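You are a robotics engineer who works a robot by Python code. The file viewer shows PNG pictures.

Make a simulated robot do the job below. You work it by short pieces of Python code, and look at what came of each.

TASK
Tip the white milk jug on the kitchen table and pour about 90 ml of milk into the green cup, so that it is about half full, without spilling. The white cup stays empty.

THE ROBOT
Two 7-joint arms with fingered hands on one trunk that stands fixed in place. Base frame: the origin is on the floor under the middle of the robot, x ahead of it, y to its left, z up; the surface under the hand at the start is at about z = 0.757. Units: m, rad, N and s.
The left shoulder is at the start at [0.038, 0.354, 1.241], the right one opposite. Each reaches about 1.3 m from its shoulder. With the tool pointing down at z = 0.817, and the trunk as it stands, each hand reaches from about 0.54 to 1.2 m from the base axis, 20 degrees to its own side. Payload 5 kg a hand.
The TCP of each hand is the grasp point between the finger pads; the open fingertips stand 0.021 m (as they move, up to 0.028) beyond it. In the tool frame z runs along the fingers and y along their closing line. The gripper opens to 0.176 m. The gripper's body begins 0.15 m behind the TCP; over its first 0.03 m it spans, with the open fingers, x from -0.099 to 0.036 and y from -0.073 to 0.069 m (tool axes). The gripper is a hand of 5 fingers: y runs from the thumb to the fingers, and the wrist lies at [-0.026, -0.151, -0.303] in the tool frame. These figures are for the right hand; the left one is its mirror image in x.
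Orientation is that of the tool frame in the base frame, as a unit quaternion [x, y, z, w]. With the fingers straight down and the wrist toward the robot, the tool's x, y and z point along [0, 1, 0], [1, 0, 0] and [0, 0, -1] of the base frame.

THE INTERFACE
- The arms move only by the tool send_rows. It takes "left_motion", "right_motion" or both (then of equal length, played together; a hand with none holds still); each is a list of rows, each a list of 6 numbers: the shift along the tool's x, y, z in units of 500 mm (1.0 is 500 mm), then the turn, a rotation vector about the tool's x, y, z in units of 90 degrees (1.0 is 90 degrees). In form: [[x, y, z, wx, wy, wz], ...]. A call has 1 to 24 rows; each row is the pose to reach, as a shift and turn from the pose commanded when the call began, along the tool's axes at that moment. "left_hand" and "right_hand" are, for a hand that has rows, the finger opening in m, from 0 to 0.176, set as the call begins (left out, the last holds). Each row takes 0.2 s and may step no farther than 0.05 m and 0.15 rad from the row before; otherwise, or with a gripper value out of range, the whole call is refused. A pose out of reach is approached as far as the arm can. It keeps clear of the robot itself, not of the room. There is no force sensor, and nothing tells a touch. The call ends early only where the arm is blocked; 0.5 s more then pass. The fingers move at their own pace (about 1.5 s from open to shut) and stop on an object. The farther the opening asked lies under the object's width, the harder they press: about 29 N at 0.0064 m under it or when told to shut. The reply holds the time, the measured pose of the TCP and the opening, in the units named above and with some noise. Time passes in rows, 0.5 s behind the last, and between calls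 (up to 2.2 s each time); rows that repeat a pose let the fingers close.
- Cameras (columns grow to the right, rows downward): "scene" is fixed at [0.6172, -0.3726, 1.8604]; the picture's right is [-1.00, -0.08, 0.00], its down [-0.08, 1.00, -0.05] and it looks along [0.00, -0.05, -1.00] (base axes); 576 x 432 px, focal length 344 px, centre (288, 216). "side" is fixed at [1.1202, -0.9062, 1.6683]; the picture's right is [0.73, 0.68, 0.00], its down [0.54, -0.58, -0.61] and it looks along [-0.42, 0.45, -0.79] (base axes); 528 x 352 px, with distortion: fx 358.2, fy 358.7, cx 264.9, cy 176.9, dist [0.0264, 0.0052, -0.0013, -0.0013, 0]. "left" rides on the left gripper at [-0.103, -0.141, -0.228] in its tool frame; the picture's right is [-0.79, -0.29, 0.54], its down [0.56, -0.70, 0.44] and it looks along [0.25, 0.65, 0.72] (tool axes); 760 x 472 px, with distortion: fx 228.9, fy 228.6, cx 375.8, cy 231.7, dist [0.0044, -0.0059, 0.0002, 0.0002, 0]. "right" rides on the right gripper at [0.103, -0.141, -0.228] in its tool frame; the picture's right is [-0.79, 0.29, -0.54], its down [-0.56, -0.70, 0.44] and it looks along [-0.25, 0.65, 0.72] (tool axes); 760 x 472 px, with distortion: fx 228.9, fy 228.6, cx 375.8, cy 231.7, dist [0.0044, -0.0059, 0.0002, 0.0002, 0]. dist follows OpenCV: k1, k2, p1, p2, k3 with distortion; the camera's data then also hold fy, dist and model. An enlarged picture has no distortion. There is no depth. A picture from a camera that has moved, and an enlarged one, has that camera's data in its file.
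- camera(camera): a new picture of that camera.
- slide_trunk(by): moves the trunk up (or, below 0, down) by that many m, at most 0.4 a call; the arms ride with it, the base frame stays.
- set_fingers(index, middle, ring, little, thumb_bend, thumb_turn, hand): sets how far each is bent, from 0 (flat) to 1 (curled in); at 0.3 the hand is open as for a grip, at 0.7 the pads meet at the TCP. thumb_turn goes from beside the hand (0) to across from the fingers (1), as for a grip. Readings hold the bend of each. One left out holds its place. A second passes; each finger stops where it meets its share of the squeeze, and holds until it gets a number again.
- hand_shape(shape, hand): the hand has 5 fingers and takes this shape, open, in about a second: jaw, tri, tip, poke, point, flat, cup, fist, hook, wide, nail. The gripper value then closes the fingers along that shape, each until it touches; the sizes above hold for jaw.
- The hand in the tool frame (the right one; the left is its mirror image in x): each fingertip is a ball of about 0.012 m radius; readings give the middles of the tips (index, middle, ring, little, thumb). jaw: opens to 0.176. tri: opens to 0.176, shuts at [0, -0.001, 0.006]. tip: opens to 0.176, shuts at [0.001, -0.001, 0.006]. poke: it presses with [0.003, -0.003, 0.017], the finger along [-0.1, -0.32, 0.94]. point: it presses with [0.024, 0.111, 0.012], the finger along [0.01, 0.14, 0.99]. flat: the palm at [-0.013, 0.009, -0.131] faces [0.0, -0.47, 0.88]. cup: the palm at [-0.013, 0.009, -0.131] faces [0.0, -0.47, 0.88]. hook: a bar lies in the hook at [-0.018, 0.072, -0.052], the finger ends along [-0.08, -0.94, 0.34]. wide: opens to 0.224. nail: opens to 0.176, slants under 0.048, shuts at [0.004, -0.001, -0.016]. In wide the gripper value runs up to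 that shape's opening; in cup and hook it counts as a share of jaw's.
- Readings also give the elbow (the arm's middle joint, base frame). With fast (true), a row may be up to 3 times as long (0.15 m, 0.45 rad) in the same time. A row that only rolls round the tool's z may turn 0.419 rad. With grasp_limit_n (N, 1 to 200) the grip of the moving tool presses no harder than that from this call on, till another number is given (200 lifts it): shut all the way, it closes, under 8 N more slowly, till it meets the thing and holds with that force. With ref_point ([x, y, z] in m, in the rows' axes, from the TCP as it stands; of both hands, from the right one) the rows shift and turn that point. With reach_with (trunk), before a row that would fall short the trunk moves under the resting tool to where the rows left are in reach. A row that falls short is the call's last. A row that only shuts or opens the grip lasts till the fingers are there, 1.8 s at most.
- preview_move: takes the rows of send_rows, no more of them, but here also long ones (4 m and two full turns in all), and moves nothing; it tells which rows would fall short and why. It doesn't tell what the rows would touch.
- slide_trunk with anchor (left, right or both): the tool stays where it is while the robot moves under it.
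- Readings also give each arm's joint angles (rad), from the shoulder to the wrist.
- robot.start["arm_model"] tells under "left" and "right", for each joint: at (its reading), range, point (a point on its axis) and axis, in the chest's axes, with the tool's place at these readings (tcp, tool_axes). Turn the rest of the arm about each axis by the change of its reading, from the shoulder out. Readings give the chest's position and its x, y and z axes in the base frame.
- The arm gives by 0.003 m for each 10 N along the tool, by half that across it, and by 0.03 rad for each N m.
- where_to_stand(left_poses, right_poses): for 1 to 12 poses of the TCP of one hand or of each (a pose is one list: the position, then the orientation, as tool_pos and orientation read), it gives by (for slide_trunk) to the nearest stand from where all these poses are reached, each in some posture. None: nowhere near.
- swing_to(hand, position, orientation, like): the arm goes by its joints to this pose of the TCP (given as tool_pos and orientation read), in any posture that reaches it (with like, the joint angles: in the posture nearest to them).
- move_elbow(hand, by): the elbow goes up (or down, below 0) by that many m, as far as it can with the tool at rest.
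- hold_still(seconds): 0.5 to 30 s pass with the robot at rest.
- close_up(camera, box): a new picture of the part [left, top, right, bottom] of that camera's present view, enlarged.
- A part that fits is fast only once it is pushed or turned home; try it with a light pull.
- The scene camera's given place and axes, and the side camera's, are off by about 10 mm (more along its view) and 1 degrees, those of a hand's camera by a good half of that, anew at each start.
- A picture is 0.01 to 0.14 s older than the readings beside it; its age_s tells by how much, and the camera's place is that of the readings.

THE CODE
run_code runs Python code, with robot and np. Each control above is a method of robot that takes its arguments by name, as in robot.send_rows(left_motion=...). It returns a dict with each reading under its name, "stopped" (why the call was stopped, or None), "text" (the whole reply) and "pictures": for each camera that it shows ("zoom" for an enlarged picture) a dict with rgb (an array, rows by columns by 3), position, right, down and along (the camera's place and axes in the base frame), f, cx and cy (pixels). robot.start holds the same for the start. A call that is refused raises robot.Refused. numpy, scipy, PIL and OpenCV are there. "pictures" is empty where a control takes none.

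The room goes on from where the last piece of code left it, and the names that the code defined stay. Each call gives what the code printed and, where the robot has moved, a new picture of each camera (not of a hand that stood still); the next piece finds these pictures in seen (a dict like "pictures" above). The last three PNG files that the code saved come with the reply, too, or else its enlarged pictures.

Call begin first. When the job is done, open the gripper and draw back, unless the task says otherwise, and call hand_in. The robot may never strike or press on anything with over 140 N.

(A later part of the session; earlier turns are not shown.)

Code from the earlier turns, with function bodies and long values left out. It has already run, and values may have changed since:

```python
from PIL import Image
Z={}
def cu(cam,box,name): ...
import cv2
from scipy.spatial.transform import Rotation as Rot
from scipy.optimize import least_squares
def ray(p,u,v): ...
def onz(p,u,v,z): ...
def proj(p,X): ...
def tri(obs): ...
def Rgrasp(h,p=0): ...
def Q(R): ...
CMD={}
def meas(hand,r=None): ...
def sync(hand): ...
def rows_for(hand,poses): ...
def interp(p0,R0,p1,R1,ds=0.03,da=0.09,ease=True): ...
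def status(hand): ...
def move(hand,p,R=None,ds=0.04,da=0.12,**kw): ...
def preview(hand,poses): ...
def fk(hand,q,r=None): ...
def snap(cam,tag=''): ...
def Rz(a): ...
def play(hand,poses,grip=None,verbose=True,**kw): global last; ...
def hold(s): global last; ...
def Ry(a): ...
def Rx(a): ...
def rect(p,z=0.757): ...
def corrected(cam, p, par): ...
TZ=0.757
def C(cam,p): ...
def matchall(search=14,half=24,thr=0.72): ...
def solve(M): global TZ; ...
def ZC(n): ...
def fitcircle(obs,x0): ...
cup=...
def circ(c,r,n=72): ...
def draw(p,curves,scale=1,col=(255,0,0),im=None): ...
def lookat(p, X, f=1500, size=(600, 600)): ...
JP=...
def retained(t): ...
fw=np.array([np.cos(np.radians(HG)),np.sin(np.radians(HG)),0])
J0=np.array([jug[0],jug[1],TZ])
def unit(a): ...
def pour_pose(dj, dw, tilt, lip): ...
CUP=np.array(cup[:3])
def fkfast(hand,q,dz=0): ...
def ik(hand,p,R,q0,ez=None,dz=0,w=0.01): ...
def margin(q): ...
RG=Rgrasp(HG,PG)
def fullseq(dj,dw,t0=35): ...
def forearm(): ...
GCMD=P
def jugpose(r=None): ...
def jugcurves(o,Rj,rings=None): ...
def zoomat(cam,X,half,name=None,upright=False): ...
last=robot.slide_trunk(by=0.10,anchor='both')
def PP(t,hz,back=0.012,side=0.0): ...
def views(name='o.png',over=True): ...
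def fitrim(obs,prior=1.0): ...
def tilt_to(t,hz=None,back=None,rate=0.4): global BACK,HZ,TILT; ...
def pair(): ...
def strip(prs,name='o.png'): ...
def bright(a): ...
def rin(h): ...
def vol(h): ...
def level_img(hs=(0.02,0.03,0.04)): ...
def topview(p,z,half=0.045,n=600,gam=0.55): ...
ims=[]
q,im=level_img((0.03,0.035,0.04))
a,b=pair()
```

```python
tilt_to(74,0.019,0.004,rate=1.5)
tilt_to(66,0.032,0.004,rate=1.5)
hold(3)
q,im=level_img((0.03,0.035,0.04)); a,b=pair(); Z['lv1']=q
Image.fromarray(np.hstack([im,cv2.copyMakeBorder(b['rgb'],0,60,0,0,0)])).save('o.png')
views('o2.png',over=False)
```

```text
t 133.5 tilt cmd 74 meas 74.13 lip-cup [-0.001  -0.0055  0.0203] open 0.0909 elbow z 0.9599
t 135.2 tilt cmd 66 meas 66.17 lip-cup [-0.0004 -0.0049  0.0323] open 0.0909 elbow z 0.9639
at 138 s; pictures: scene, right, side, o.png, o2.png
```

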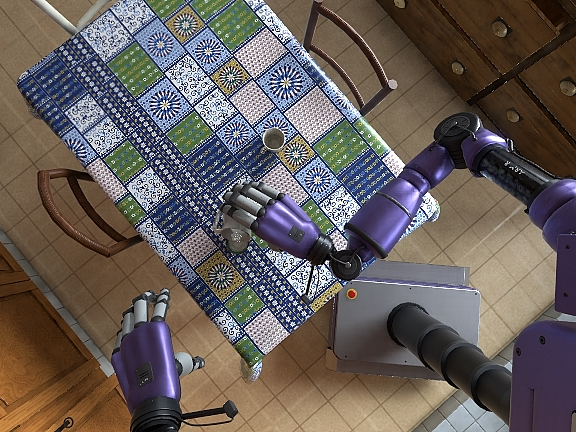

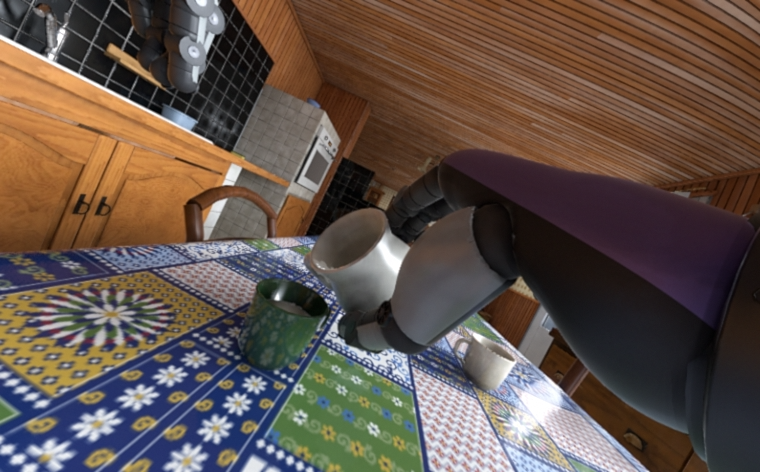

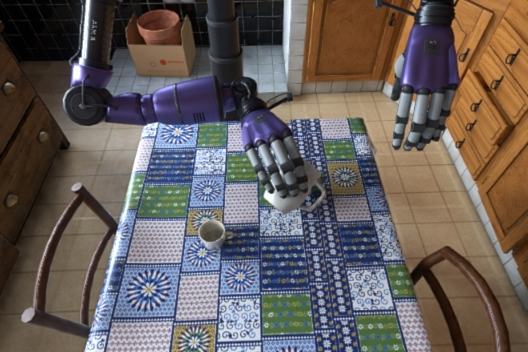

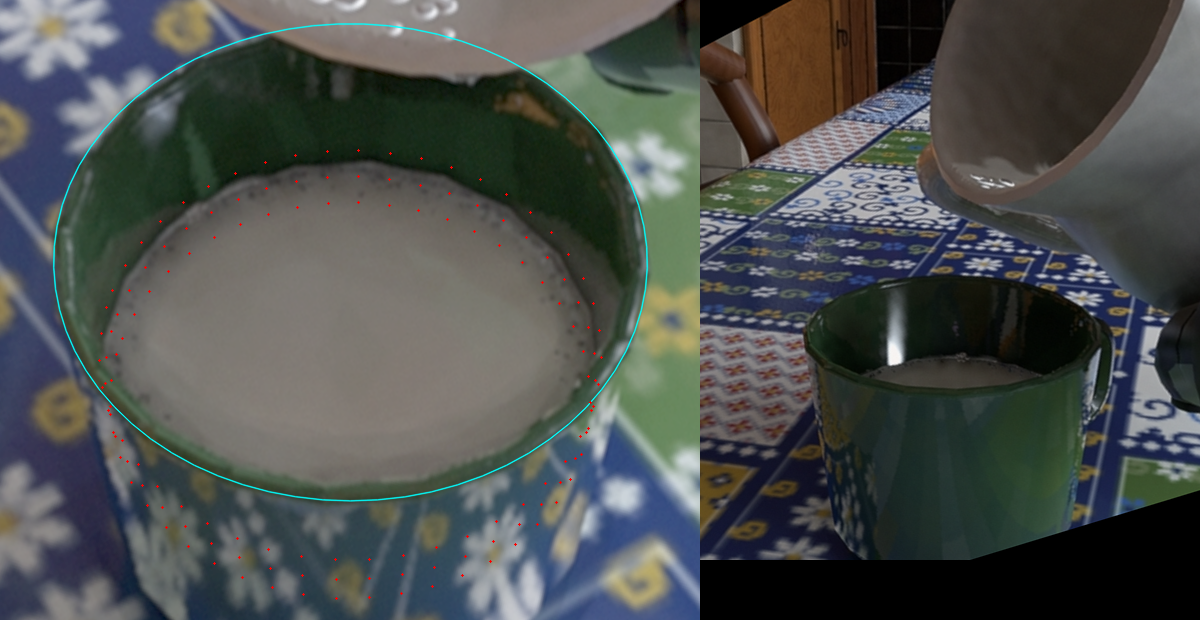

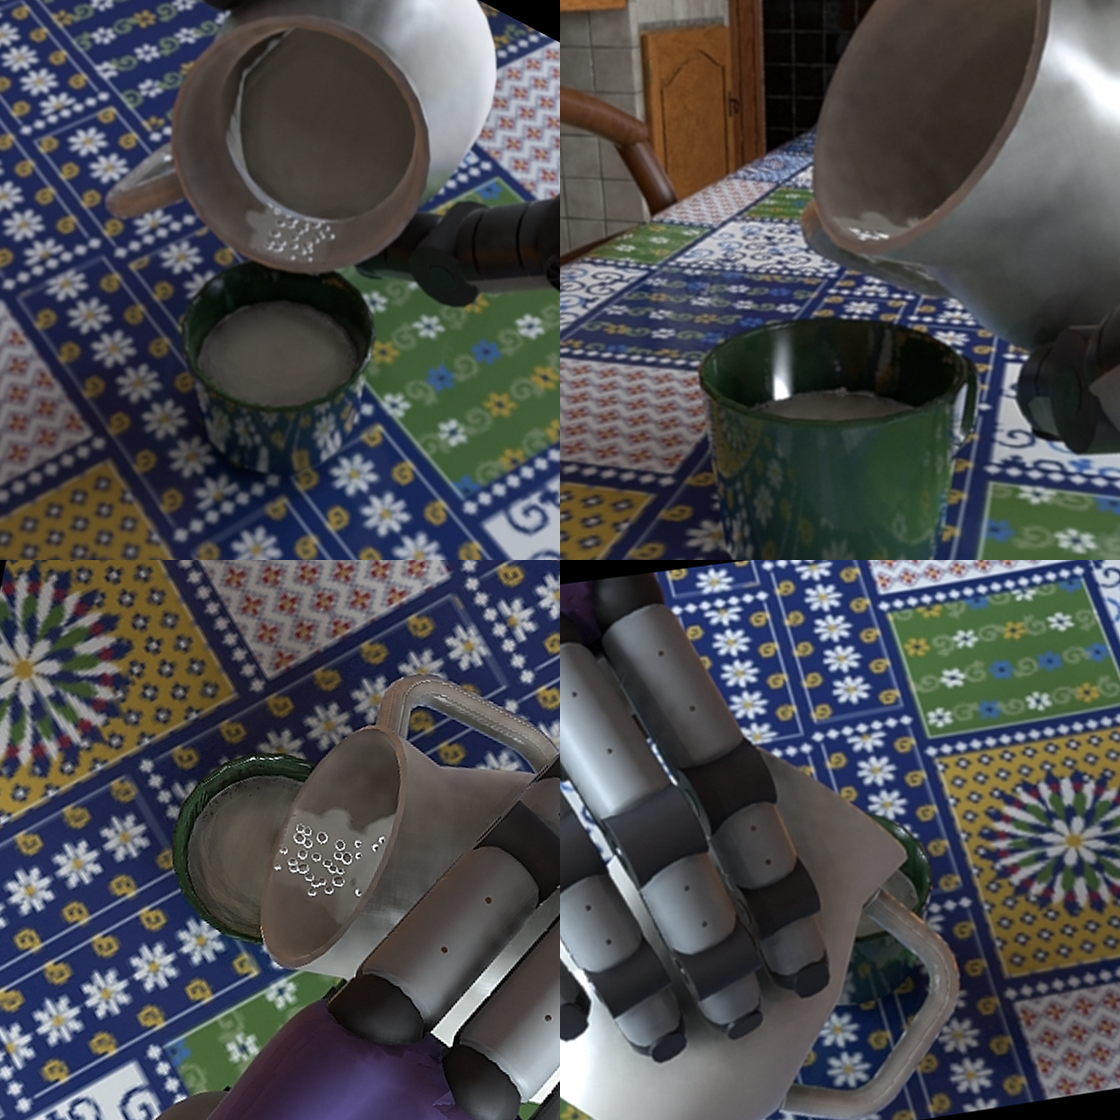

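```python
pts=[(106,340),(125,280),(165,232),(235,180),(300,164),(365,161),(440,172),(510,208),(560,255),(592,330)]
def res(x):
    return [1000*(np.hypot(*(onz(Z['lv1'],u,v,TZ+x[0])[:2]-CUP[:2]))-x[1]) for u,v in pts]
s=least_squares(res,[0.037,0.03]); print('level,radius',s.x,np.round(s.fun,1),'vol',vol(s.x[0]))
for u,v in [(790-560,397),(840-560,391),(890-560,397)]:
    o,d=ray(Z['right_q'],u,v); ts=np.linspace(0.2,0.35,1500); P_=o+ts[:,None]*d; rr=np.hypot(P_[:,0]-CUP[0],P_[:,1]-CUP[1]); i=np.where(rr<0.0305)[0]
    print('right cam level',P_[i[-1],2]-TZ if len(i) else None)
UP=(GCMD[0]+[0,0,0.115],RG)
seq=[PP(56,0.065,0.006),PP(35,0.15,0.01),UP,(GCMD[0],RG),(GCMD[0]-0.06*fw+[0,0,0.1],RG)]
txt=preview('right',seq); print(txt)
move('right',*seq[0],ds=0.012,da=0.04)
move('right',*seq[1],ds=0.02,da=0.06)
```

```text
level,radius [0.0389 0.0304] [ 0.   0.  -0.4  0.4 -0.1 -0.2  0.2 -0.   0.1 -0. ] vol 93.45938600971107
right cam level 0.04032676259640189
right cam level 0.04106299030867189
right cam level 0.04152420638131571
every row is in reach
right fingertips at the last pose, as now bent (base frame): [[0.912, -0.788, 0.947], [0.905, -0.798, 0.921], [0.892, -0.811, 0.897], [0.868, -0.83, 0.883], [0.825, -0.707, 0.939]]
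right t 139.9 pos [ 0.756  -0.4155  0.8783] err [-0.0011 -0.0011 -0.    ] rot err deg [-0.04 -0.14 -0.1 ] open 0.0909 elbow [0.135, -0.6733, 0.9728] q [0.25, 0.745, -0.799, 2.096, -0.761, -1.379, 1.796] chest [0.0267, -0.001, 1.3422]
right t 142.3 pos [ 0.7565 -0.412   0.9353] err [-0.0009 -0.0004 -0.0003] rot err deg [-0.23  0.24  0.11] open 0.0909 elbow [0.1237, -0.6941, 0.9879] q [0.213, 0.792, -0.639, 2.224, -0.518, -1.332, 1.974] chest [0.0267, -0.0007, 1.3422]
at 142 s; pictures: scene, right, side
```

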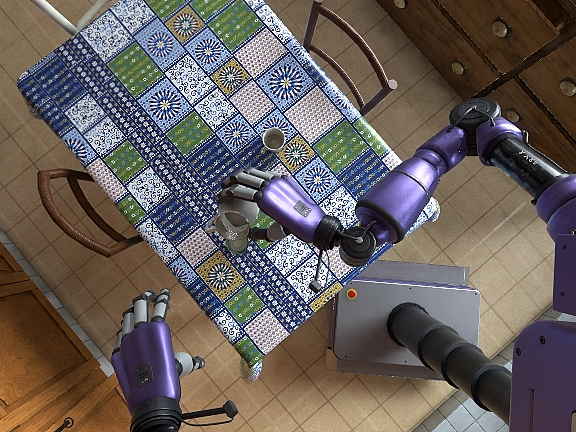

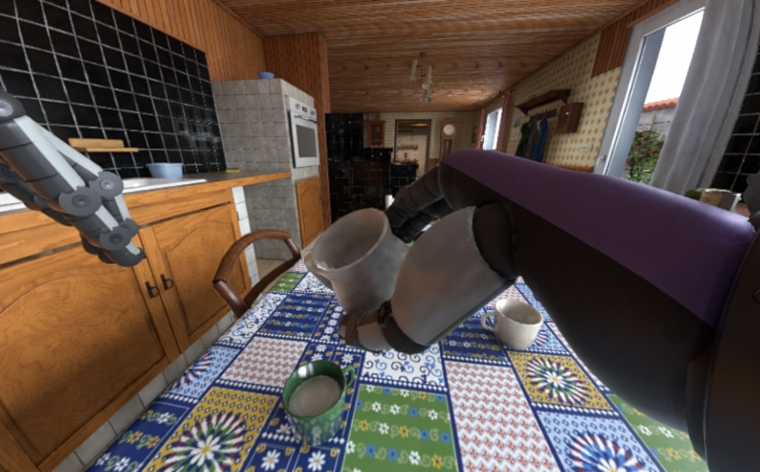

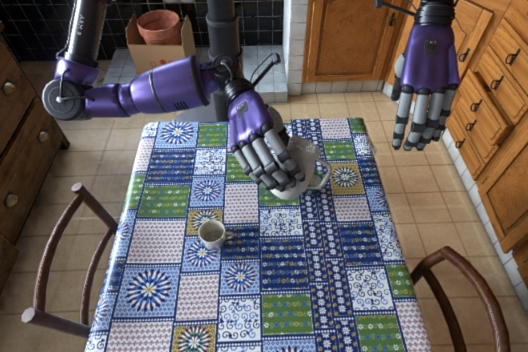

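```python
path=interp(*CMD['right'],*UP,ds=0.025,da=0.06)
n=len(path)//2
play('right',path[:n]); forearm()
if last['right_elbow'][2]>0.95:
    play('right',path[n:]); forearm()
print(np.array(last['right_fingertips']))
```

```text
right t 144.8 pos [ 0.827  -0.5505  0.943 ] err [ 0.0007  0.0004 -0.002 ] rot err deg [-0.07  0.23  0.76] open 0.0905 elbow [0.0907, -0.7904, 1.1007] q [0.143, 1.084, -0.4, 2.005, -0.108, -0.764, 2.218] chest [0.0267, -0.0007, 1.3423]
wrist [ 0.5104 -0.5678  1.0645] forearm axis to post 0.261
right t 147.6 pos [ 0.9065 -0.7118  0.9575] err [ 0.0007 -0.0001  0.0017] rot err deg [-0.24  0.31  0.27] open 0.0905 elbow [0.1448, -0.8278, 1.2168] q [0.665, 1.286, -0.942, 1.456, 0.649, -0.038, 2.019] chest [0.0268, -0.001, 1.3423]
wrist [ 0.5988 -0.808   1.0641] forearm axis to post 0.264
[[ 0.0103  0.0577  0.0067]
 [-0.0198  0.0593  0.0072]
 [-0.0486  0.0601  0.0005]
 [-0.0744  0.0564 -0.0204]
 [ 0.001  -0.061   0.0053]]
at 148 s; pictures: scene, right, side
```

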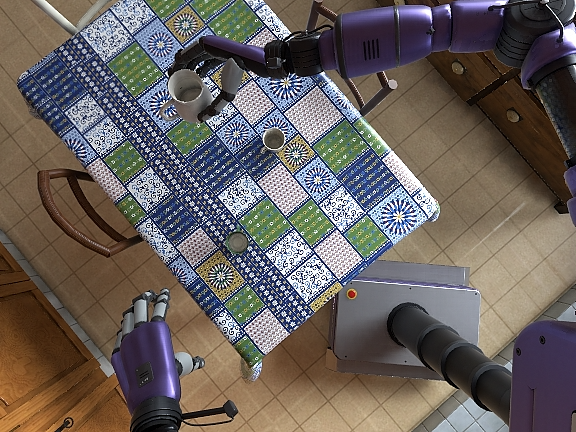

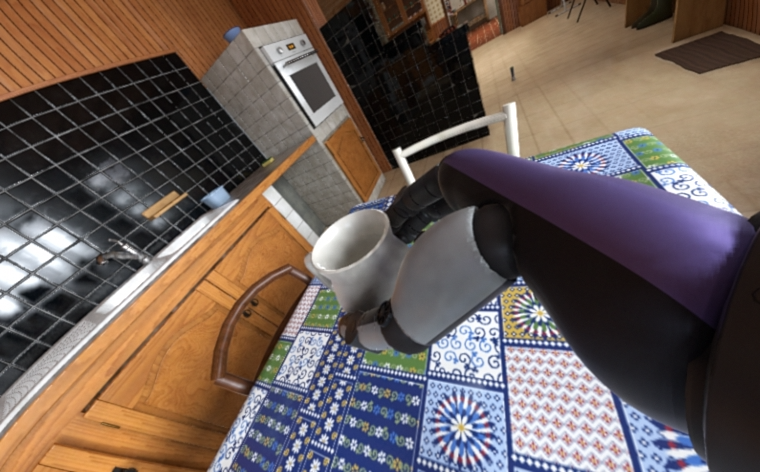

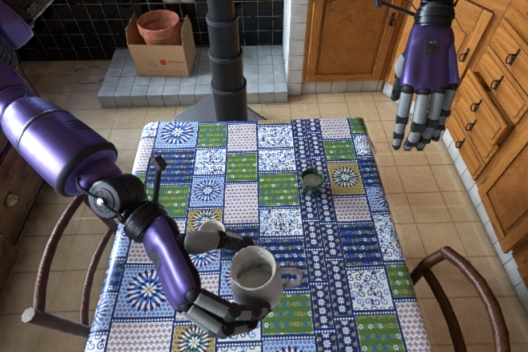

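```python
move('right',GCMD[0]+[0,0,0.017],RG,ds=0.012); forearm(); hold(0.5)
p4=robot.close_up(camera='right',box=[285,190,425,350])['pictures']['zoom']; Z['r_h4']=p4
a=Z['r_h0']['rgb'].copy(); a[...,0]=p4['rgb'][...,0]
Image.fromarray(np.vstack([a,p4['rgb']])).save('o2.png')
o,Rj=jugpose(); print('model base',o-J0,'axis',Rj[:,2])
ims=[]
for cam,half,f in [('left',45,2400),('scene',40,2900),('side',45,2300)]:
    X=o+Rj@[0,0,0.08]; q=lookat(zoomat(cam,X,half),X,f,(520,620)); Z[cam+'_q']=q
    ims.append(draw(q,jugcurves(o,Rj,JP[[0,2,-1]])))
Image.fromarray(np.hstack(ims)).save('o.png')
```

```text
right t 151.3 pos [ 0.9062 -0.7116  0.859 ] err [0.0004 0.0001 0.0012] rot err deg [-0.2   0.39  0.15] open 0.0905 elbow [0.1583, -0.7997, 1.1516] q [0.525, 1.152, -0.841, 1.311, 0.635, 0.047, 1.92] chest [0.0269, -0.0009, 1.3424]
wrist [ 0.5984 -0.8072  0.9659] forearm axis to post 0.189
model base [-0.002  -0.0024  0.0195] axis [-0.0046  0.0167  0.9998]
at 152 s; pictures: scene, right, side, o2.png, o.png
```

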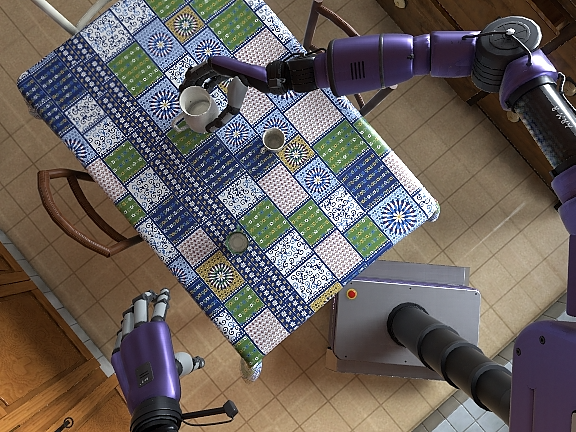

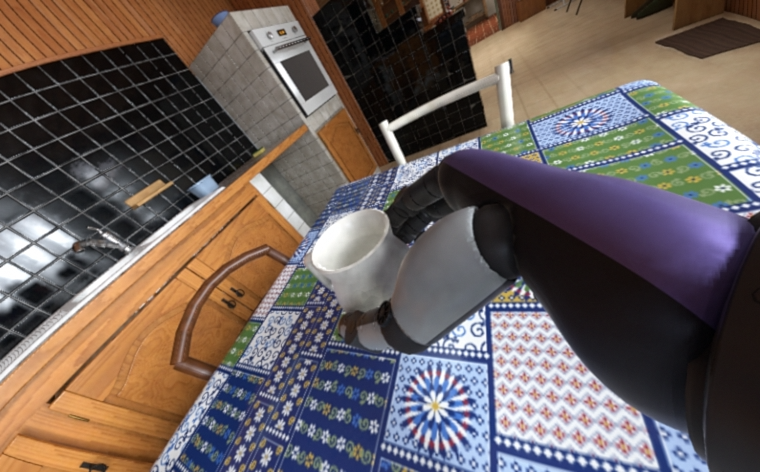

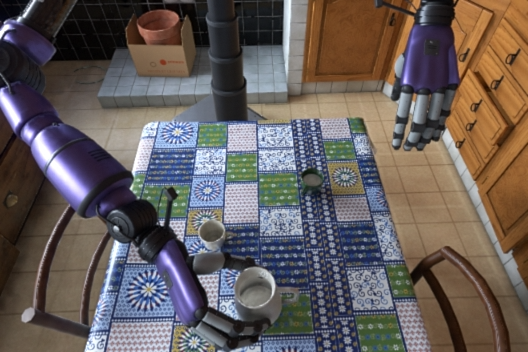

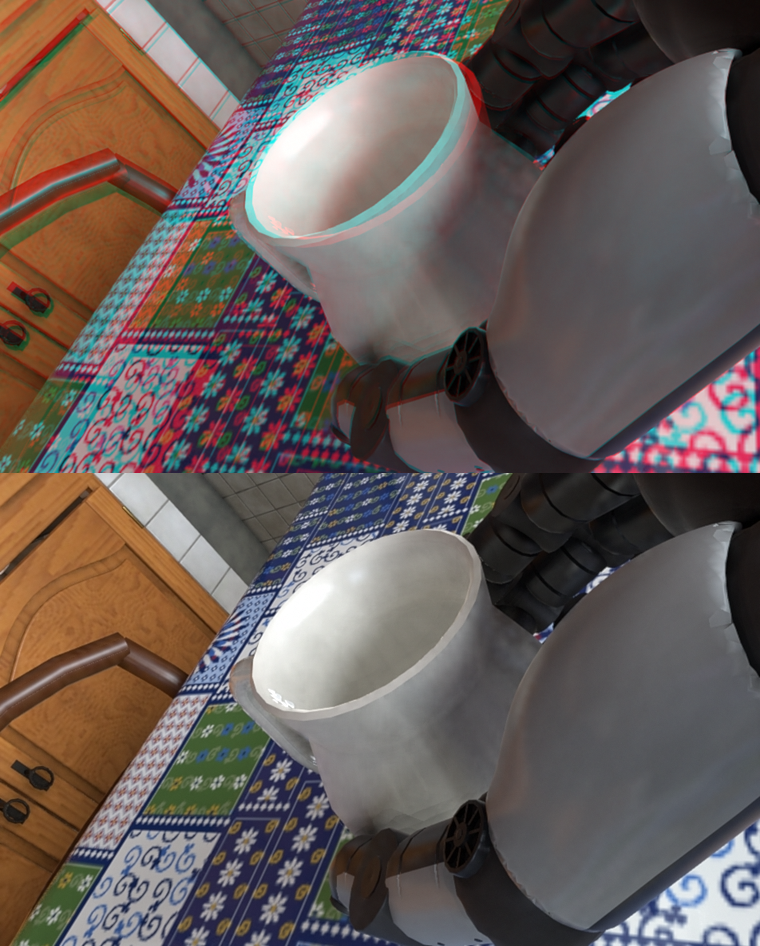

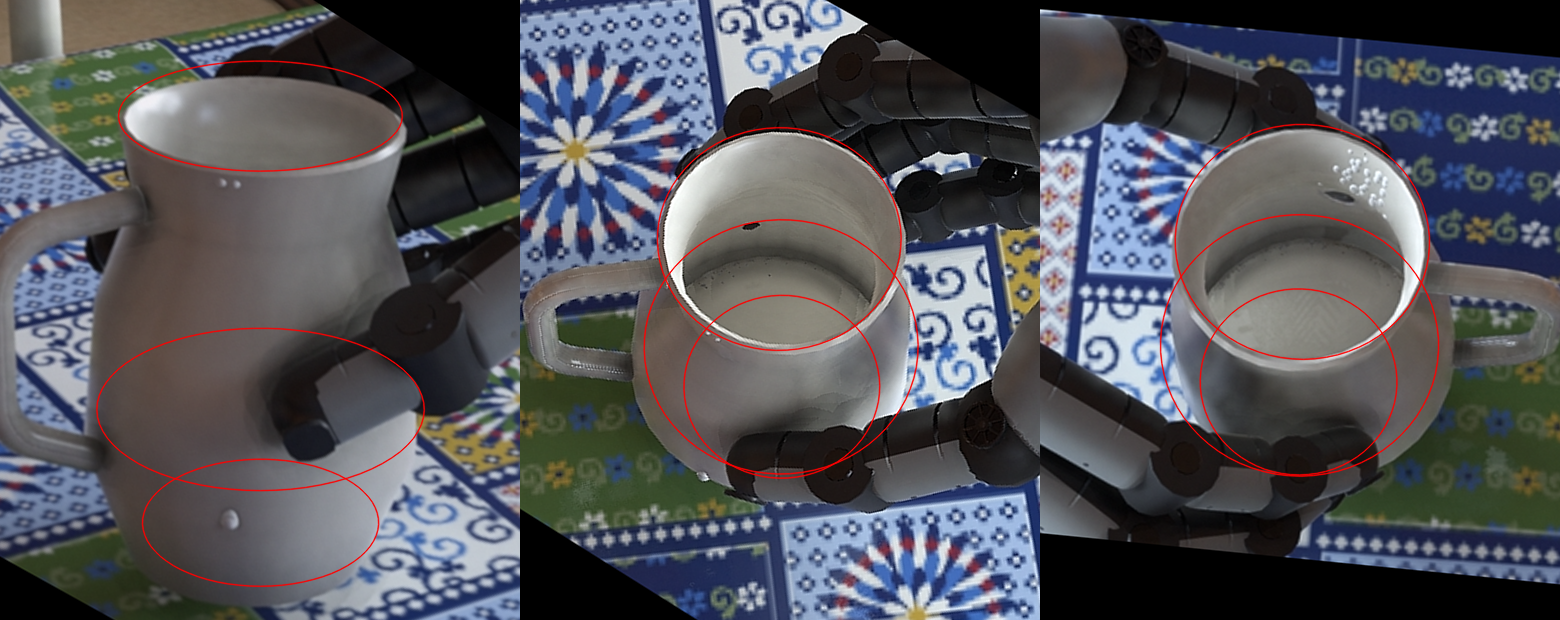

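```python
c,Rn=fitrim([(Z['left_q'],[(123,117),(160,90),(260,76),(350,90),(406,130),(370,163),(280,176),(180,162)]),
 (Z['scene_q'],[(143,240),(180,160),(260,130),(345,160),(386,245),(350,320),(265,357),(180,325)]),
 (Z['side_q'],[(133,250),(170,165),(258,128),(350,165),(387,250),(350,330),(260,368),(170,333)])],prior=0.5)
print('rim',c-J0,'axis',Rn[:,2],'base',c-Rn@[0,0,0.149]-J0)
p,R=meas('right'); TJ=(R.T@(c-Rn@[0,0,0.149]-p),R.T@Rn)
o,Rj=jugpose()
ims=[draw(Z[cam+'_q'],jugcurves(o,Rj,JP[[0,2,-1]])) for cam in ['left','scene','side']]
Image.fromarray(np.hstack(ims)).save('o.png')
```

```text
shift [-0.0007 -0.0014 -0.0043] rot [ 2.932  -1.0989] r 0.04443211366233871 res [ 0.4  0.2  0.3  0.1  0.1  0.2  0.5  1.   1.1  0.3  0.5  0.5  0.4  0.3  1.6  0.7  1.   0.8  0.   0.5  0.6  0.6  0.7  0.5  0.5 -0.2 -0.1]
rim [-0.0034 -0.0013  0.1642] axis [-0.0239 -0.0344  0.9991] base [0.0001 0.0038 0.0153]
at 152 s; pictures: o.png
```

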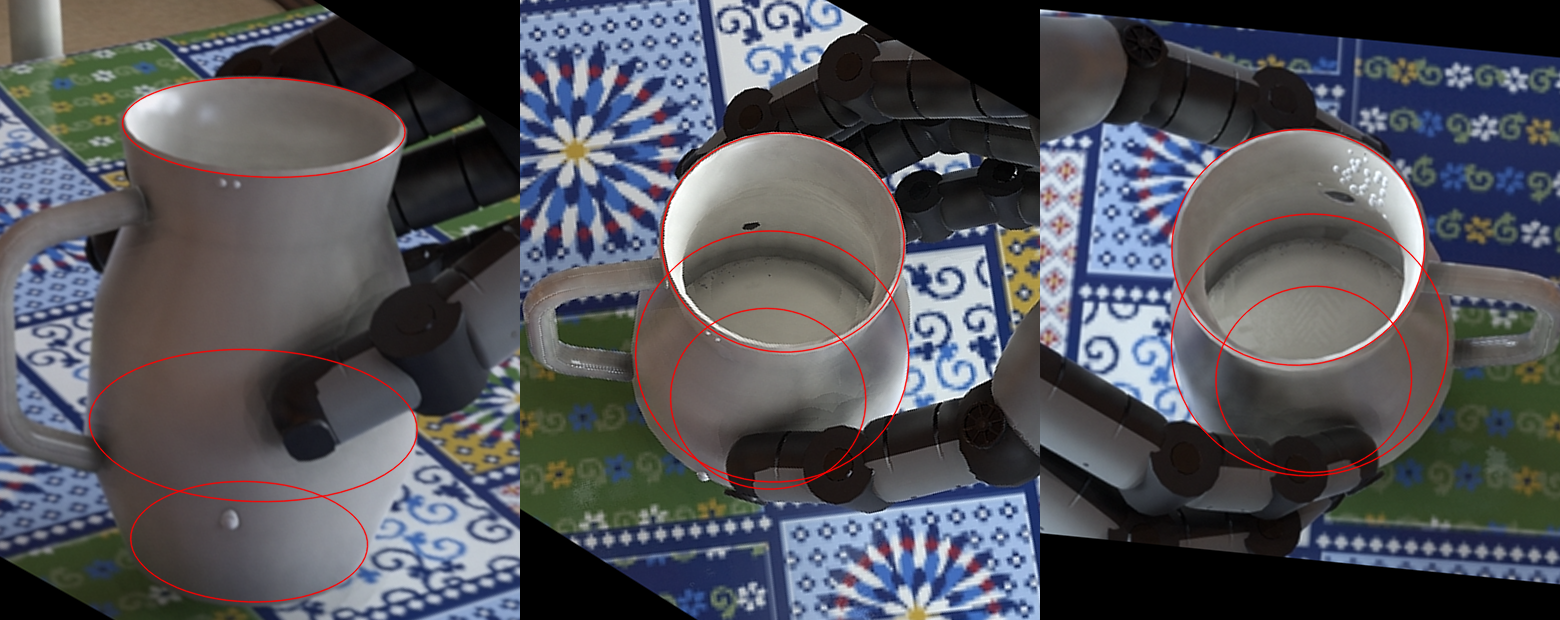

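```python
o,Rj=jugpose(); ax=Rj[:,2]
Rc=Rot.from_rotvec(np.cross(ax,[0,0,1])*1.05).as_matrix()
Rt=Rc@meas('right')[1]
def place(h): return J0+[0,0,h]-Rt@TJ[0]
move('right',place(0.008),Rt,ds=0.004,da=0.015)
o,Rj=jugpose(); print(o-J0,Rj[:,2])
err=meas('right')[0]-CMD['right'][0]
move('right',place(-0.0015)-[0,0,err[2]],Rt,ds=0.002)
hold(0.5)
o,Rj=jugpose(); print(o-J0,Rj[:,2])
ims=[]
for cam,half,f in [('left',45,2400),('scene',40,2900),('side',45,2300)]:
    X=J0+[0,0,0.075]; q=lookat(zoomat(cam,X,half),X,f,(520,620)); Z[cam+'_q']=q
    ims.append(draw(q,jugcurves(J0,np.eye(3),JP[[0,2,-1]])))
Image.fromarray(np.hstack(ims)).save('o.png')
```

```text
right t 153.4 pos [ 0.9079 -0.7115  0.8523] err [-0.0003  0.001   0.0008] rot err deg [0.15 0.32 0.28] open 0.0905 elbow [0.1622, -0.8018, 1.1607] q [0.579, 1.162, -0.909, 1.311, 0.621, 0.017, 1.929] chest [0.0269, -0.0009, 1.3423]
[-0.0008  0.0012  0.0088] [ 0.0068 -0.0008  1.    ]
right t 155.4 pos [ 0.9091 -0.7126  0.8424] err [ 0.0009 -0.0001  0.0012] rot err deg [-0.09  0.12  0.09] open 0.0905 elbow [0.1652, -0.7959, 1.1555] q [0.572, 1.147, -0.904, 1.293, 0.62, 0.026, 1.916] chest [0.0268, -0.0009, 1.3424]
[ 0.0006 -0.0002 -0.0012] [0.0032 0.0032 1.    ]
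at 156 s; pictures: scene, right, side, o.png
```

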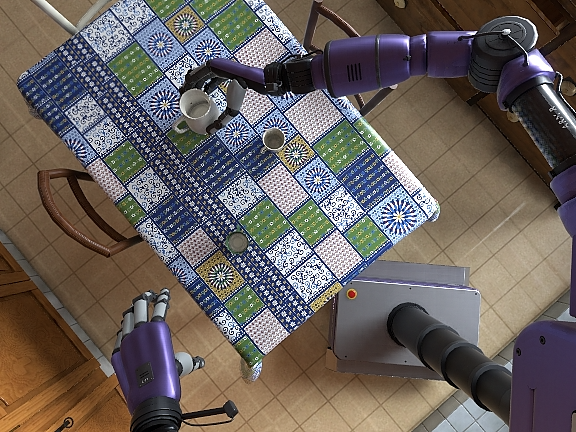

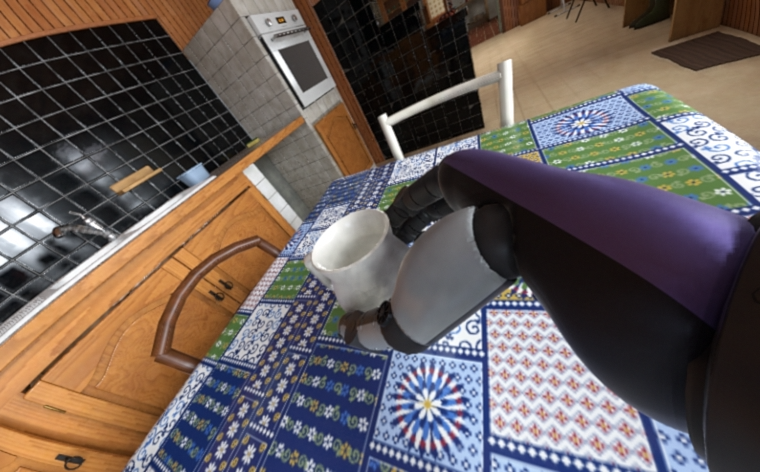

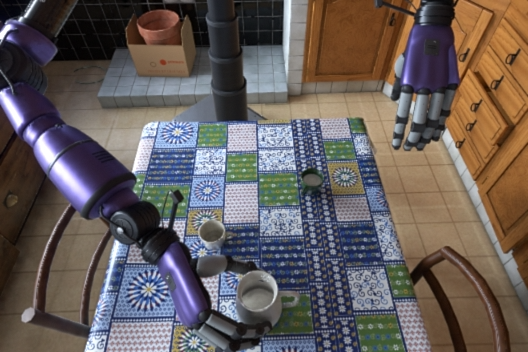

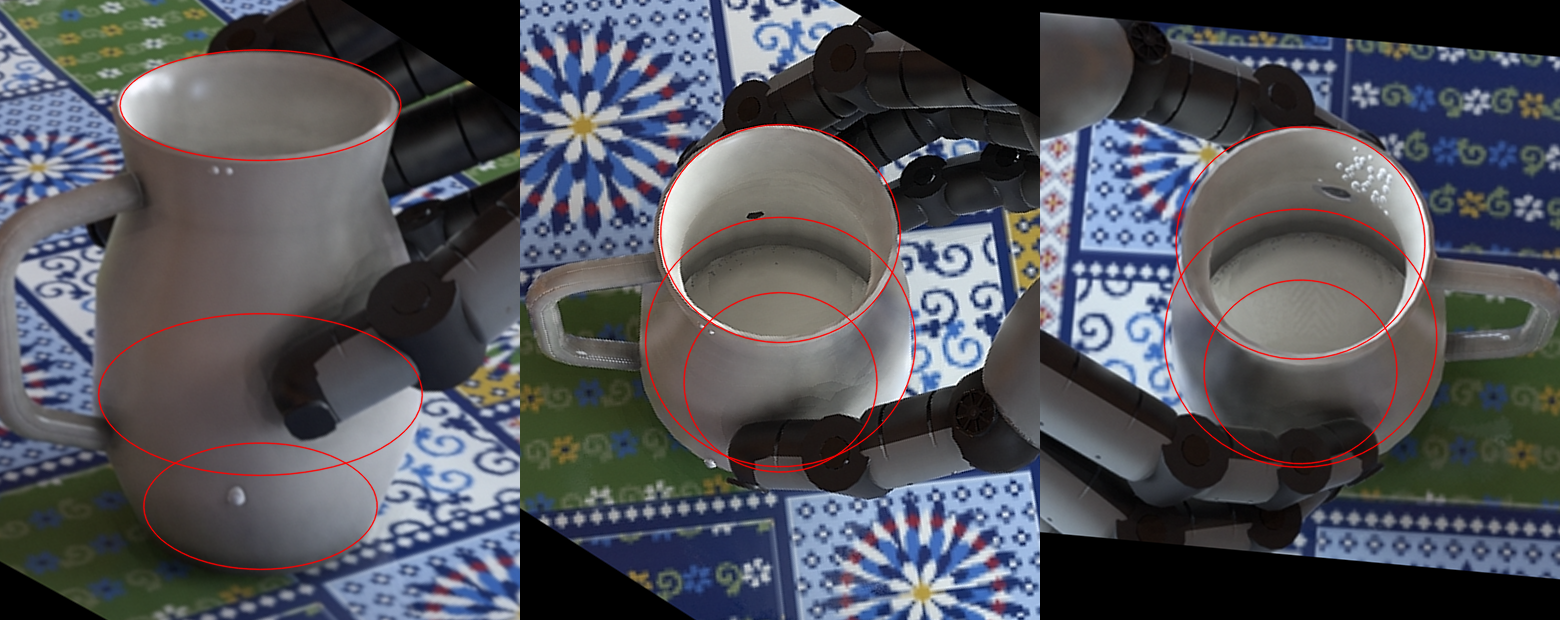

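```python
P=CMD['right']
play('right',[P]*3,grip=0.11)
play('right',[P]*4,grip=0.176)
print(last['right_opening'])
if last['right_opening']>0.165:
    move('right',P[0]-0.03*fw+[0,0,0.04],Rt,ds=0.012); forearm()
    move('right',P[0]-0.10*fw+[0,0,0.22],Rt,ds=0.03); forearm()
    move('right',[0.68,-0.80,1.15],Rt,ds=0.04); forearm()
```

```text
right t 158.2 pos [ 0.9079 -0.7126  0.8406] err [-0.0003 -0.0001 -0.0006] rot err deg [0.   0.26 0.31] open 0.1114 elbow [0.1652, -0.7956, 1.1515] q [0.574, 1.145, -0.908, 1.288, 0.621, 0.031, 1.916] chest [0.0265, -0.0007, 1.3424]
right t 160.2 pos [ 0.9078 -0.7127  0.8406] err [-0.0004 -0.0002 -0.0006] rot err deg [0.   0.26 0.31] open 0.1741 elbow [0.1652, -0.7956, 1.1515] q [0.574, 1.145, -0.908, 1.288, 0.621, 0.031, 1.918] chest [0.0265, -0.0007, 1.3424]
0.1741
right t 162.1 pos [ 0.8866 -0.7339  0.8823] err [-0.0004 -0.0002  0.0011] rot err deg [0.   0.26 0.31] open 0.1741 elbow [0.1454, -0.8187, 1.1921] q [0.574, 1.244, -0.923, 1.368, 0.656, 0.03, 1.944] chest [0.0265, -0.0007, 1.3424]
wrist [ 0.5827 -0.8271  1.0017] forearm axis to post 0.215
STOPPED stopped in row 9 (right hand): the arm was blocked; the commanded pose is now the measured one []
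right t 165.2 pos [ 0.8364 -0.7731  1.0248] err [0. 0. 0.] rot err deg [0. 0. 0.] open 0.1651 elbow [0.0893, -0.8524, 1.3338] q [1.775, 1.508, -2.143, 1.562, 0.45, 0.04, 2.388] chest [0.0268, -0.0007, 1.3417]
wrist [ 0.5341 -0.8674  1.1474] forearm axis to post 0.33
STOPPED stopped in row 2 (right hand): the arm was blocked; the commanded pose is now the measured one []
right t 166.0 pos [ 0.8286 -0.7686  1.0041] err [0. 0. 0.] rot err deg [0. 0. 0.] open 0.1629 elbow [0.0931, -0.8534, 1.3311] q [1.772, 1.504, -2.169, 1.56, 0.442, 0.056, 2.393] chest [0.027, -0.0007, 1.3417]
wrist [ 0.5305 -0.8673  1.1333] forearm axis to post 0.317
at 166 s; pictures: scene, right, side
```

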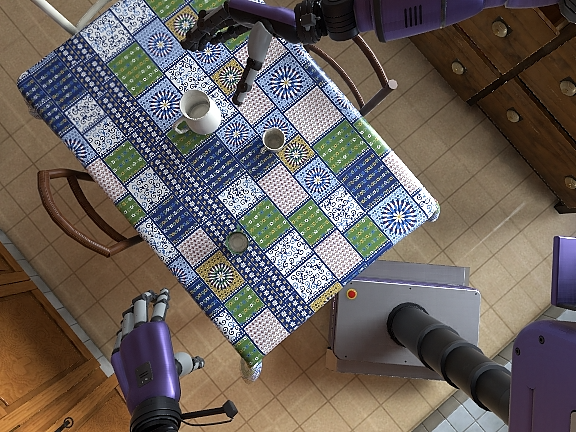

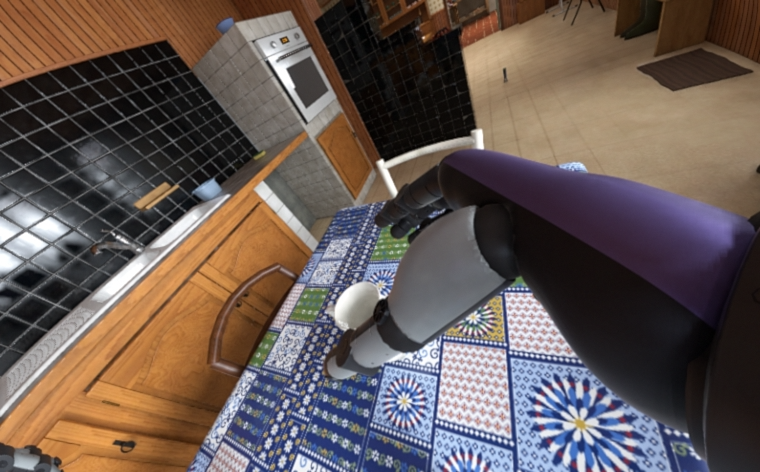

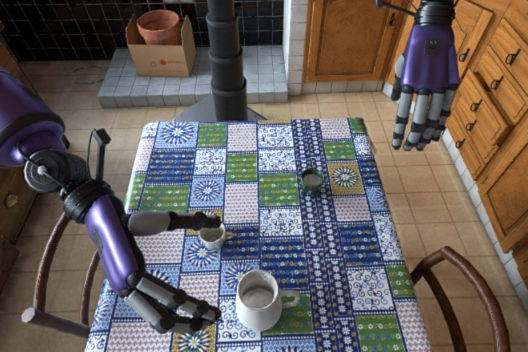

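```python
print(last['text'])
hold(1); print([ (k,last[k]) for k in last if k.startswith('right_')])
cu('side',[0,20,260,352],'d_arm')
cu('scene',[160,0,576,200],'s_arm')
```

```text
time_s: 166.0
left_tool_pos: [0.8679, -0.1024, 0.9692]
left_orientation: [0.954, 0.3, 0.0, 0.003]
left_opening: 0.1757
left_shape: jaw
left_bend: [0.3, 0.3, 0.3, 0.3, 0.3, 0.97]
left_fingertips: [[-0.0115, 0.1002, 0.0064], [0.0191, 0.1001, 0.0071], [0.0486, 0.101, -0.0002], [0.0759, 0.0977, -0.0323], [0.0, -0.1004, 0.004]]
left_joint angles: [1.515, 0.202, -1.559, 1.248, 1.419, -0.885, 0.106]
left_elbow: [0.5246, 0.4173, 1.298]
right_tool_pos: [0.8286, -0.7686, 1.0041]
right_orientation: [0.796, 0.332, 0.461, -0.211]
right_opening: 0.1629
right_shape: jaw
right_bend: [0.32, 0.33, 0.32, 0.34, 0.34, 0.97]
right_fingertips: [[0.0111, 0.0957, 0.007], [-0.0189, 0.0948, 0.0057], [-0.0482, 0.0952, 0.0016], [-0.0744, 0.0916, -0.0287], [-0.0006, -0.0969, 0.0055]]
right_joint angles: [1.772, 1.504, -2.169, 1.56, 0.442, 0.056, 2.393]
right_elbow: [0.0931, -0.8534, 1.3311]
right joints allow a turn about the tool's z of: [0.0, 0.0]
trunk travel left (down, up): [-0.5, 0.301]
chest position: [0.027, -0.0007, 1.3417]
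chest axes: [[0.999, 0.0004, -0.0443], [-0.0004, 1.0, 0.0002], [0.0443, -0.0002, 0.999]]
stopped in row 2 (right hand): the arm was blocked; the commanded pose is now the measured one
[('right_tool_pos', [0.8241, -0.7653, 0.9936]), ('right_orientation', [0.8, 0.333, 0.451, -0.212]), ('right_opening', 0.1632), ('right_shape', 'jaw'), ('right_bend', [0.32, 0.33, 0.32, 0.34, 0.33, 0.97]), ('right_fingertips', [[0.0111, 0.0957, 0.007], [-0.0189, 0.0948, 0.0057], [-0.0482, 0.0962, 0.0001], [-0.0744, 0.0916, -0.0287], [0.0005, -0.0961, 0.0043]]), ('right_joint angles', [1.822, 1.497, -2.241, 1.557, 0.405, 0.058, 2.431]), ('right_elbow', [0.0993, -0.8499, 1.3329])]
d_arm {'position': array([ 1.1202, -0.9062,  1.6683]), 'right': array([0.7308, 0.6826, 0.    ]), 'down': array([ 0.5384, -0.5765, -0.6146]), 'along': array([-0.4195,  0.4492, -0.7888]), 'f': 384.7, 'cx': 281.1, 'cy': 167.1, 'age_s': 0.017, 'rgb': (354, 528, 3)}
s_arm {'position': array([ 0.6172, -0.3726,  1.8604]), 'right': array([-0.9967, -0.0812,  0.    ]), 'down': array([-0.0811,  0.9954, -0.0512]), 'along': array([ 0.0042, -0.051 , -0.9987]), 'f': 476.6, 'cx': 177.2, 'cy': 299.1, 'age_s': 0.04, 'rgb': (432, 576, 3)}
at 167 s; pictures: scene, right, side, d_arm.png, s_arm.png
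```

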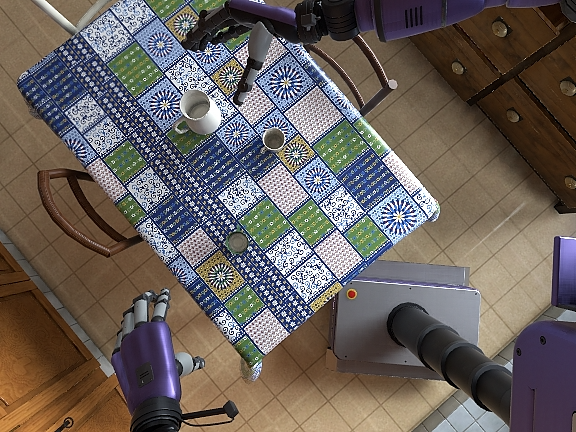

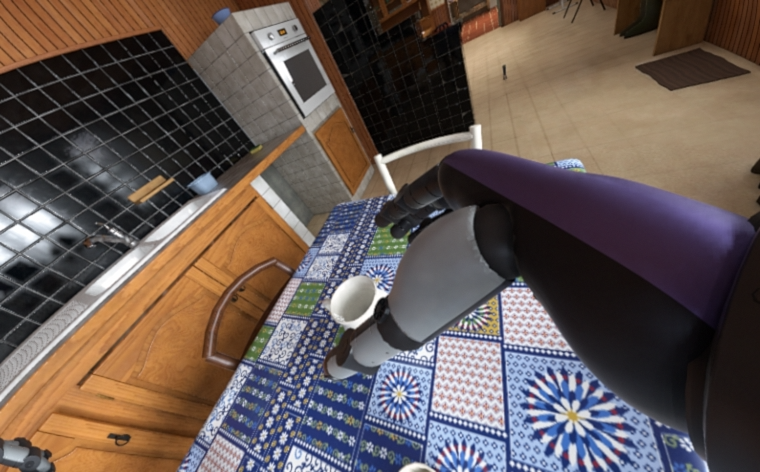

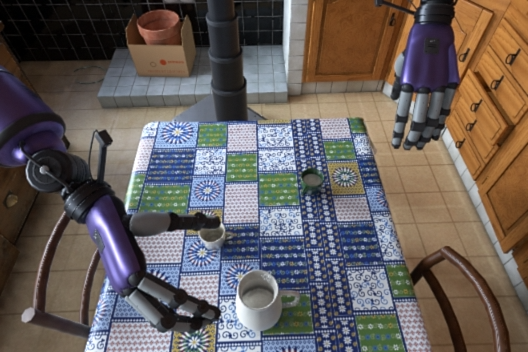

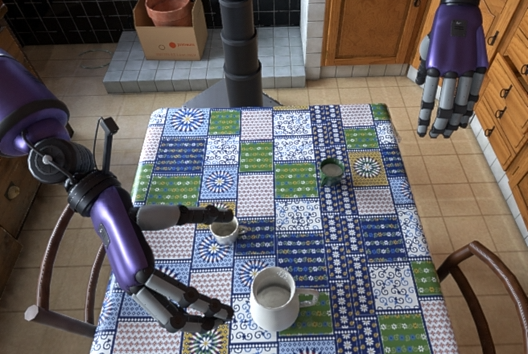

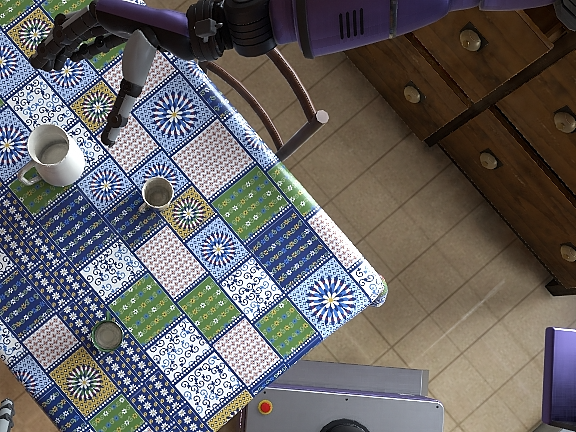

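```python
last=robot.move_elbow(hand='right',by=-0.10); print(last['stopped']); status('right'); print([(k,last[k]) for k in last if 'allow' in k or 'reach' in k or 'elbow' in k])
hold(1); status('right')
```

```text
None
right t 168.1 pos [ 0.8308 -0.7703  1.0111] err [ 0.0022 -0.0017  0.007 ] rot err deg [ 0.16 -0.69 -0.5 ] open 0.1632 elbow [0.0925, -0.8503, 1.3264] q [1.751, 1.517, -2.128, 1.569, 0.342, 0.049, 2.492] chest [0.0269, -0.0003, 1.3368]
[('left_elbow', [0.5261, 0.4228, 1.2998]), ('right_elbow', [0.0925, -0.8503, 1.3264]), ('right hand out of reach, approached as far as the arm can', 'row 1')]
right t 169.1 pos [ 0.8236 -0.7664  0.9929] err [-0.005   0.0022 -0.0112] rot err deg [-0.39  0.88  0.31] open 0.1632 elbow [0.097, -0.8531, 1.3329] q [1.852, 1.503, -2.258, 1.562, 0.281, 0.054, 2.553] chest [0.0251, 0.0007, 1.3367]
at 169 s; pictures: scene, side
```

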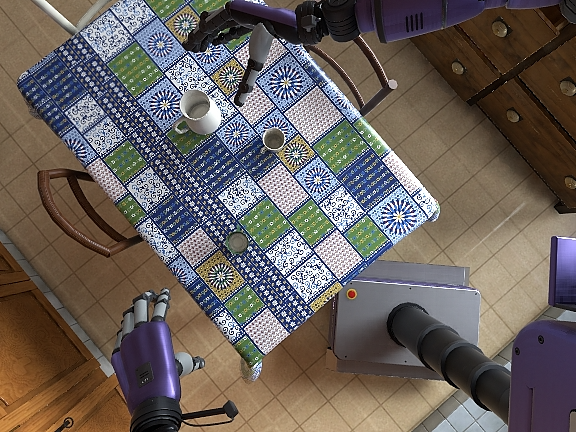

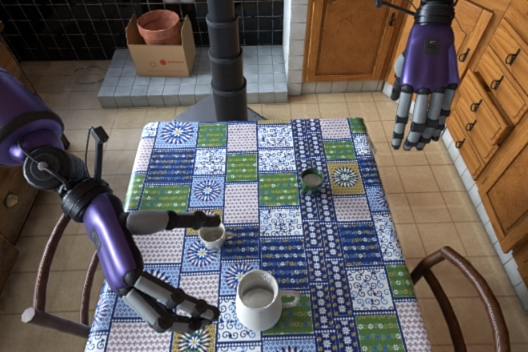

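```python
last=robot.slide_trunk(by=0.16); print(last['stopped']); sync('right'); sync('left'); status('right'); status('left'); print([(k,last[k]) for k in last if 'allow' in k or 'reach' in k or 'travel' in k])
```

```text
None
right t 171.8 pos [ 0.8225 -0.7669  1.1509] err [0. 0. 0.] rot err deg [0. 0. 0.] open 0.1631 elbow [0.0935, -0.848, 1.4939] q [1.826, 1.491, -2.271, 1.552, 0.408, 0.063, 2.435] chest [0.0215, -0.0005, 1.4975]
left t 171.8 pos [ 0.8658 -0.103   1.1283] err [0. 0. 0.] rot err deg [0. 0. 0.] open 0.1758 elbow [0.4905, 0.3815, 1.3277] q [1.189, 0.112, -1.035, 1.236, 1.037, -1.201, -0.033] chest [0.0215, -0.0005, 1.4975]
[('trunk travel left (down, up)', [-0.655, 0.146])]
at 172 s; pictures: scene, right, left, side
```

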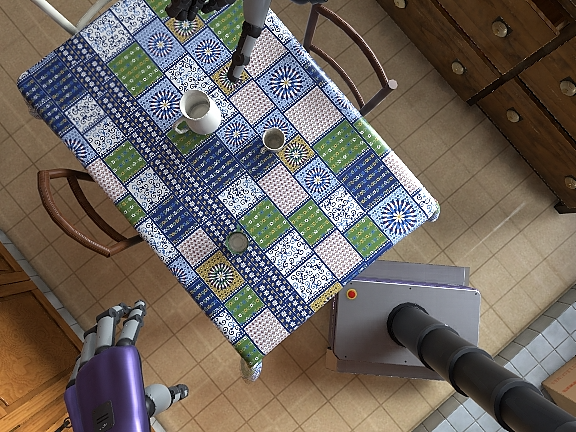

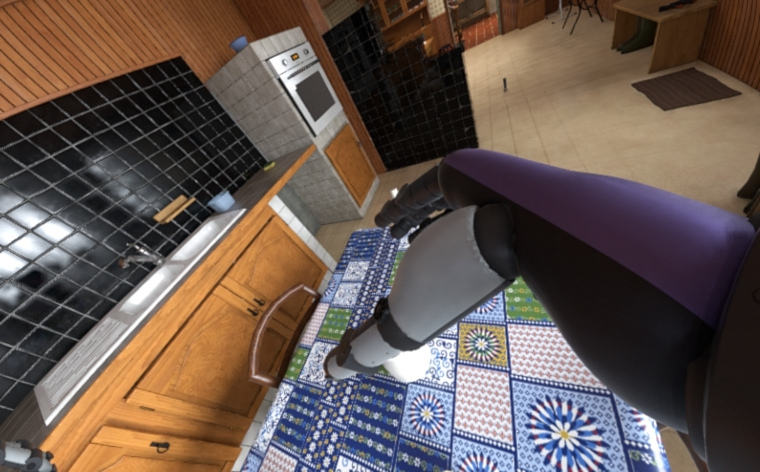

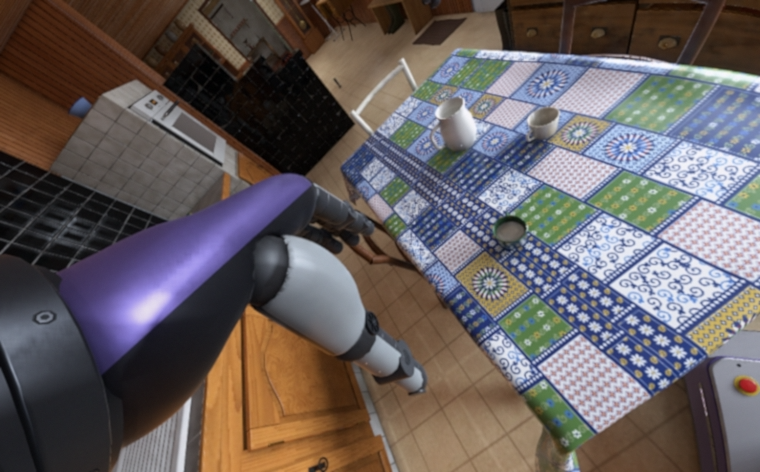

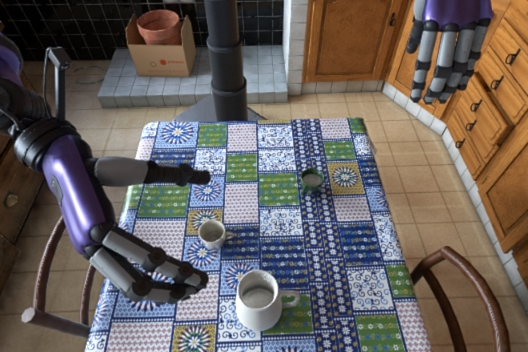

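```python
hold(2); status('right'); hold(2); status('right')
ims=[]
for cam,box,old in [('scene',[210,215,265,265],'s_cup'),('scene',[245,115,300,165],'s_wcup'),('scene',[160,75,240,145],'s_jug')]:
    z=robot.close_up(camera=cam,box=box)['pictures']['zoom']; Z[old+'_end']=z
    ims.append(np.vstack([Z[old]['rgb'],z['rgb']]))
Image.fromarray(np.hstack(ims)).save('o.png')
z=robot.close_up(camera='side',box=[285,160,340,205])['pictures']['zoom']; Z['d_cup_end']=z
z2=robot.close_up(camera='side',box=[190,150,350,290])['pictures']['zoom']
Image.fromarray(np.vstack([np.hstack([Z['d_cup']['rgb'],z['rgb']]),np.hstack([z2['rgb'],draw(C('side',z),[circ([CUP[0],CUP[1],TZ+0.038],0.0306),circ(CUP,cup[3])])])])).save('o2.png')
```

```text
right t 173.8 pos [ 0.8296 -0.7649  1.1703] err [0.0071 0.002  0.0194] rot err deg [ 0.85 -2.37 -0.01] open 0.1628 elbow [0.0873, -0.8489, 1.4876] q [1.709, 1.504, -2.122, 1.555, 0.492, 0.072, 2.346] chest [0.022, -0.001, 1.497]
right t 175.8 pos [ 0.832  -0.7683  1.1768] err [ 0.0095 -0.0014  0.0259] rot err deg [ 0.71 -2.36 -0.47] open 0.163 elbow [0.0912, -0.8503, 1.4896] q [1.754, 1.503, -2.159, 1.553, 0.452, 0.063, 2.389] chest [0.0218, -0.0003, 1.4979]
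at 176 s; pictures: scene, right, side, o.png, o2.png
```

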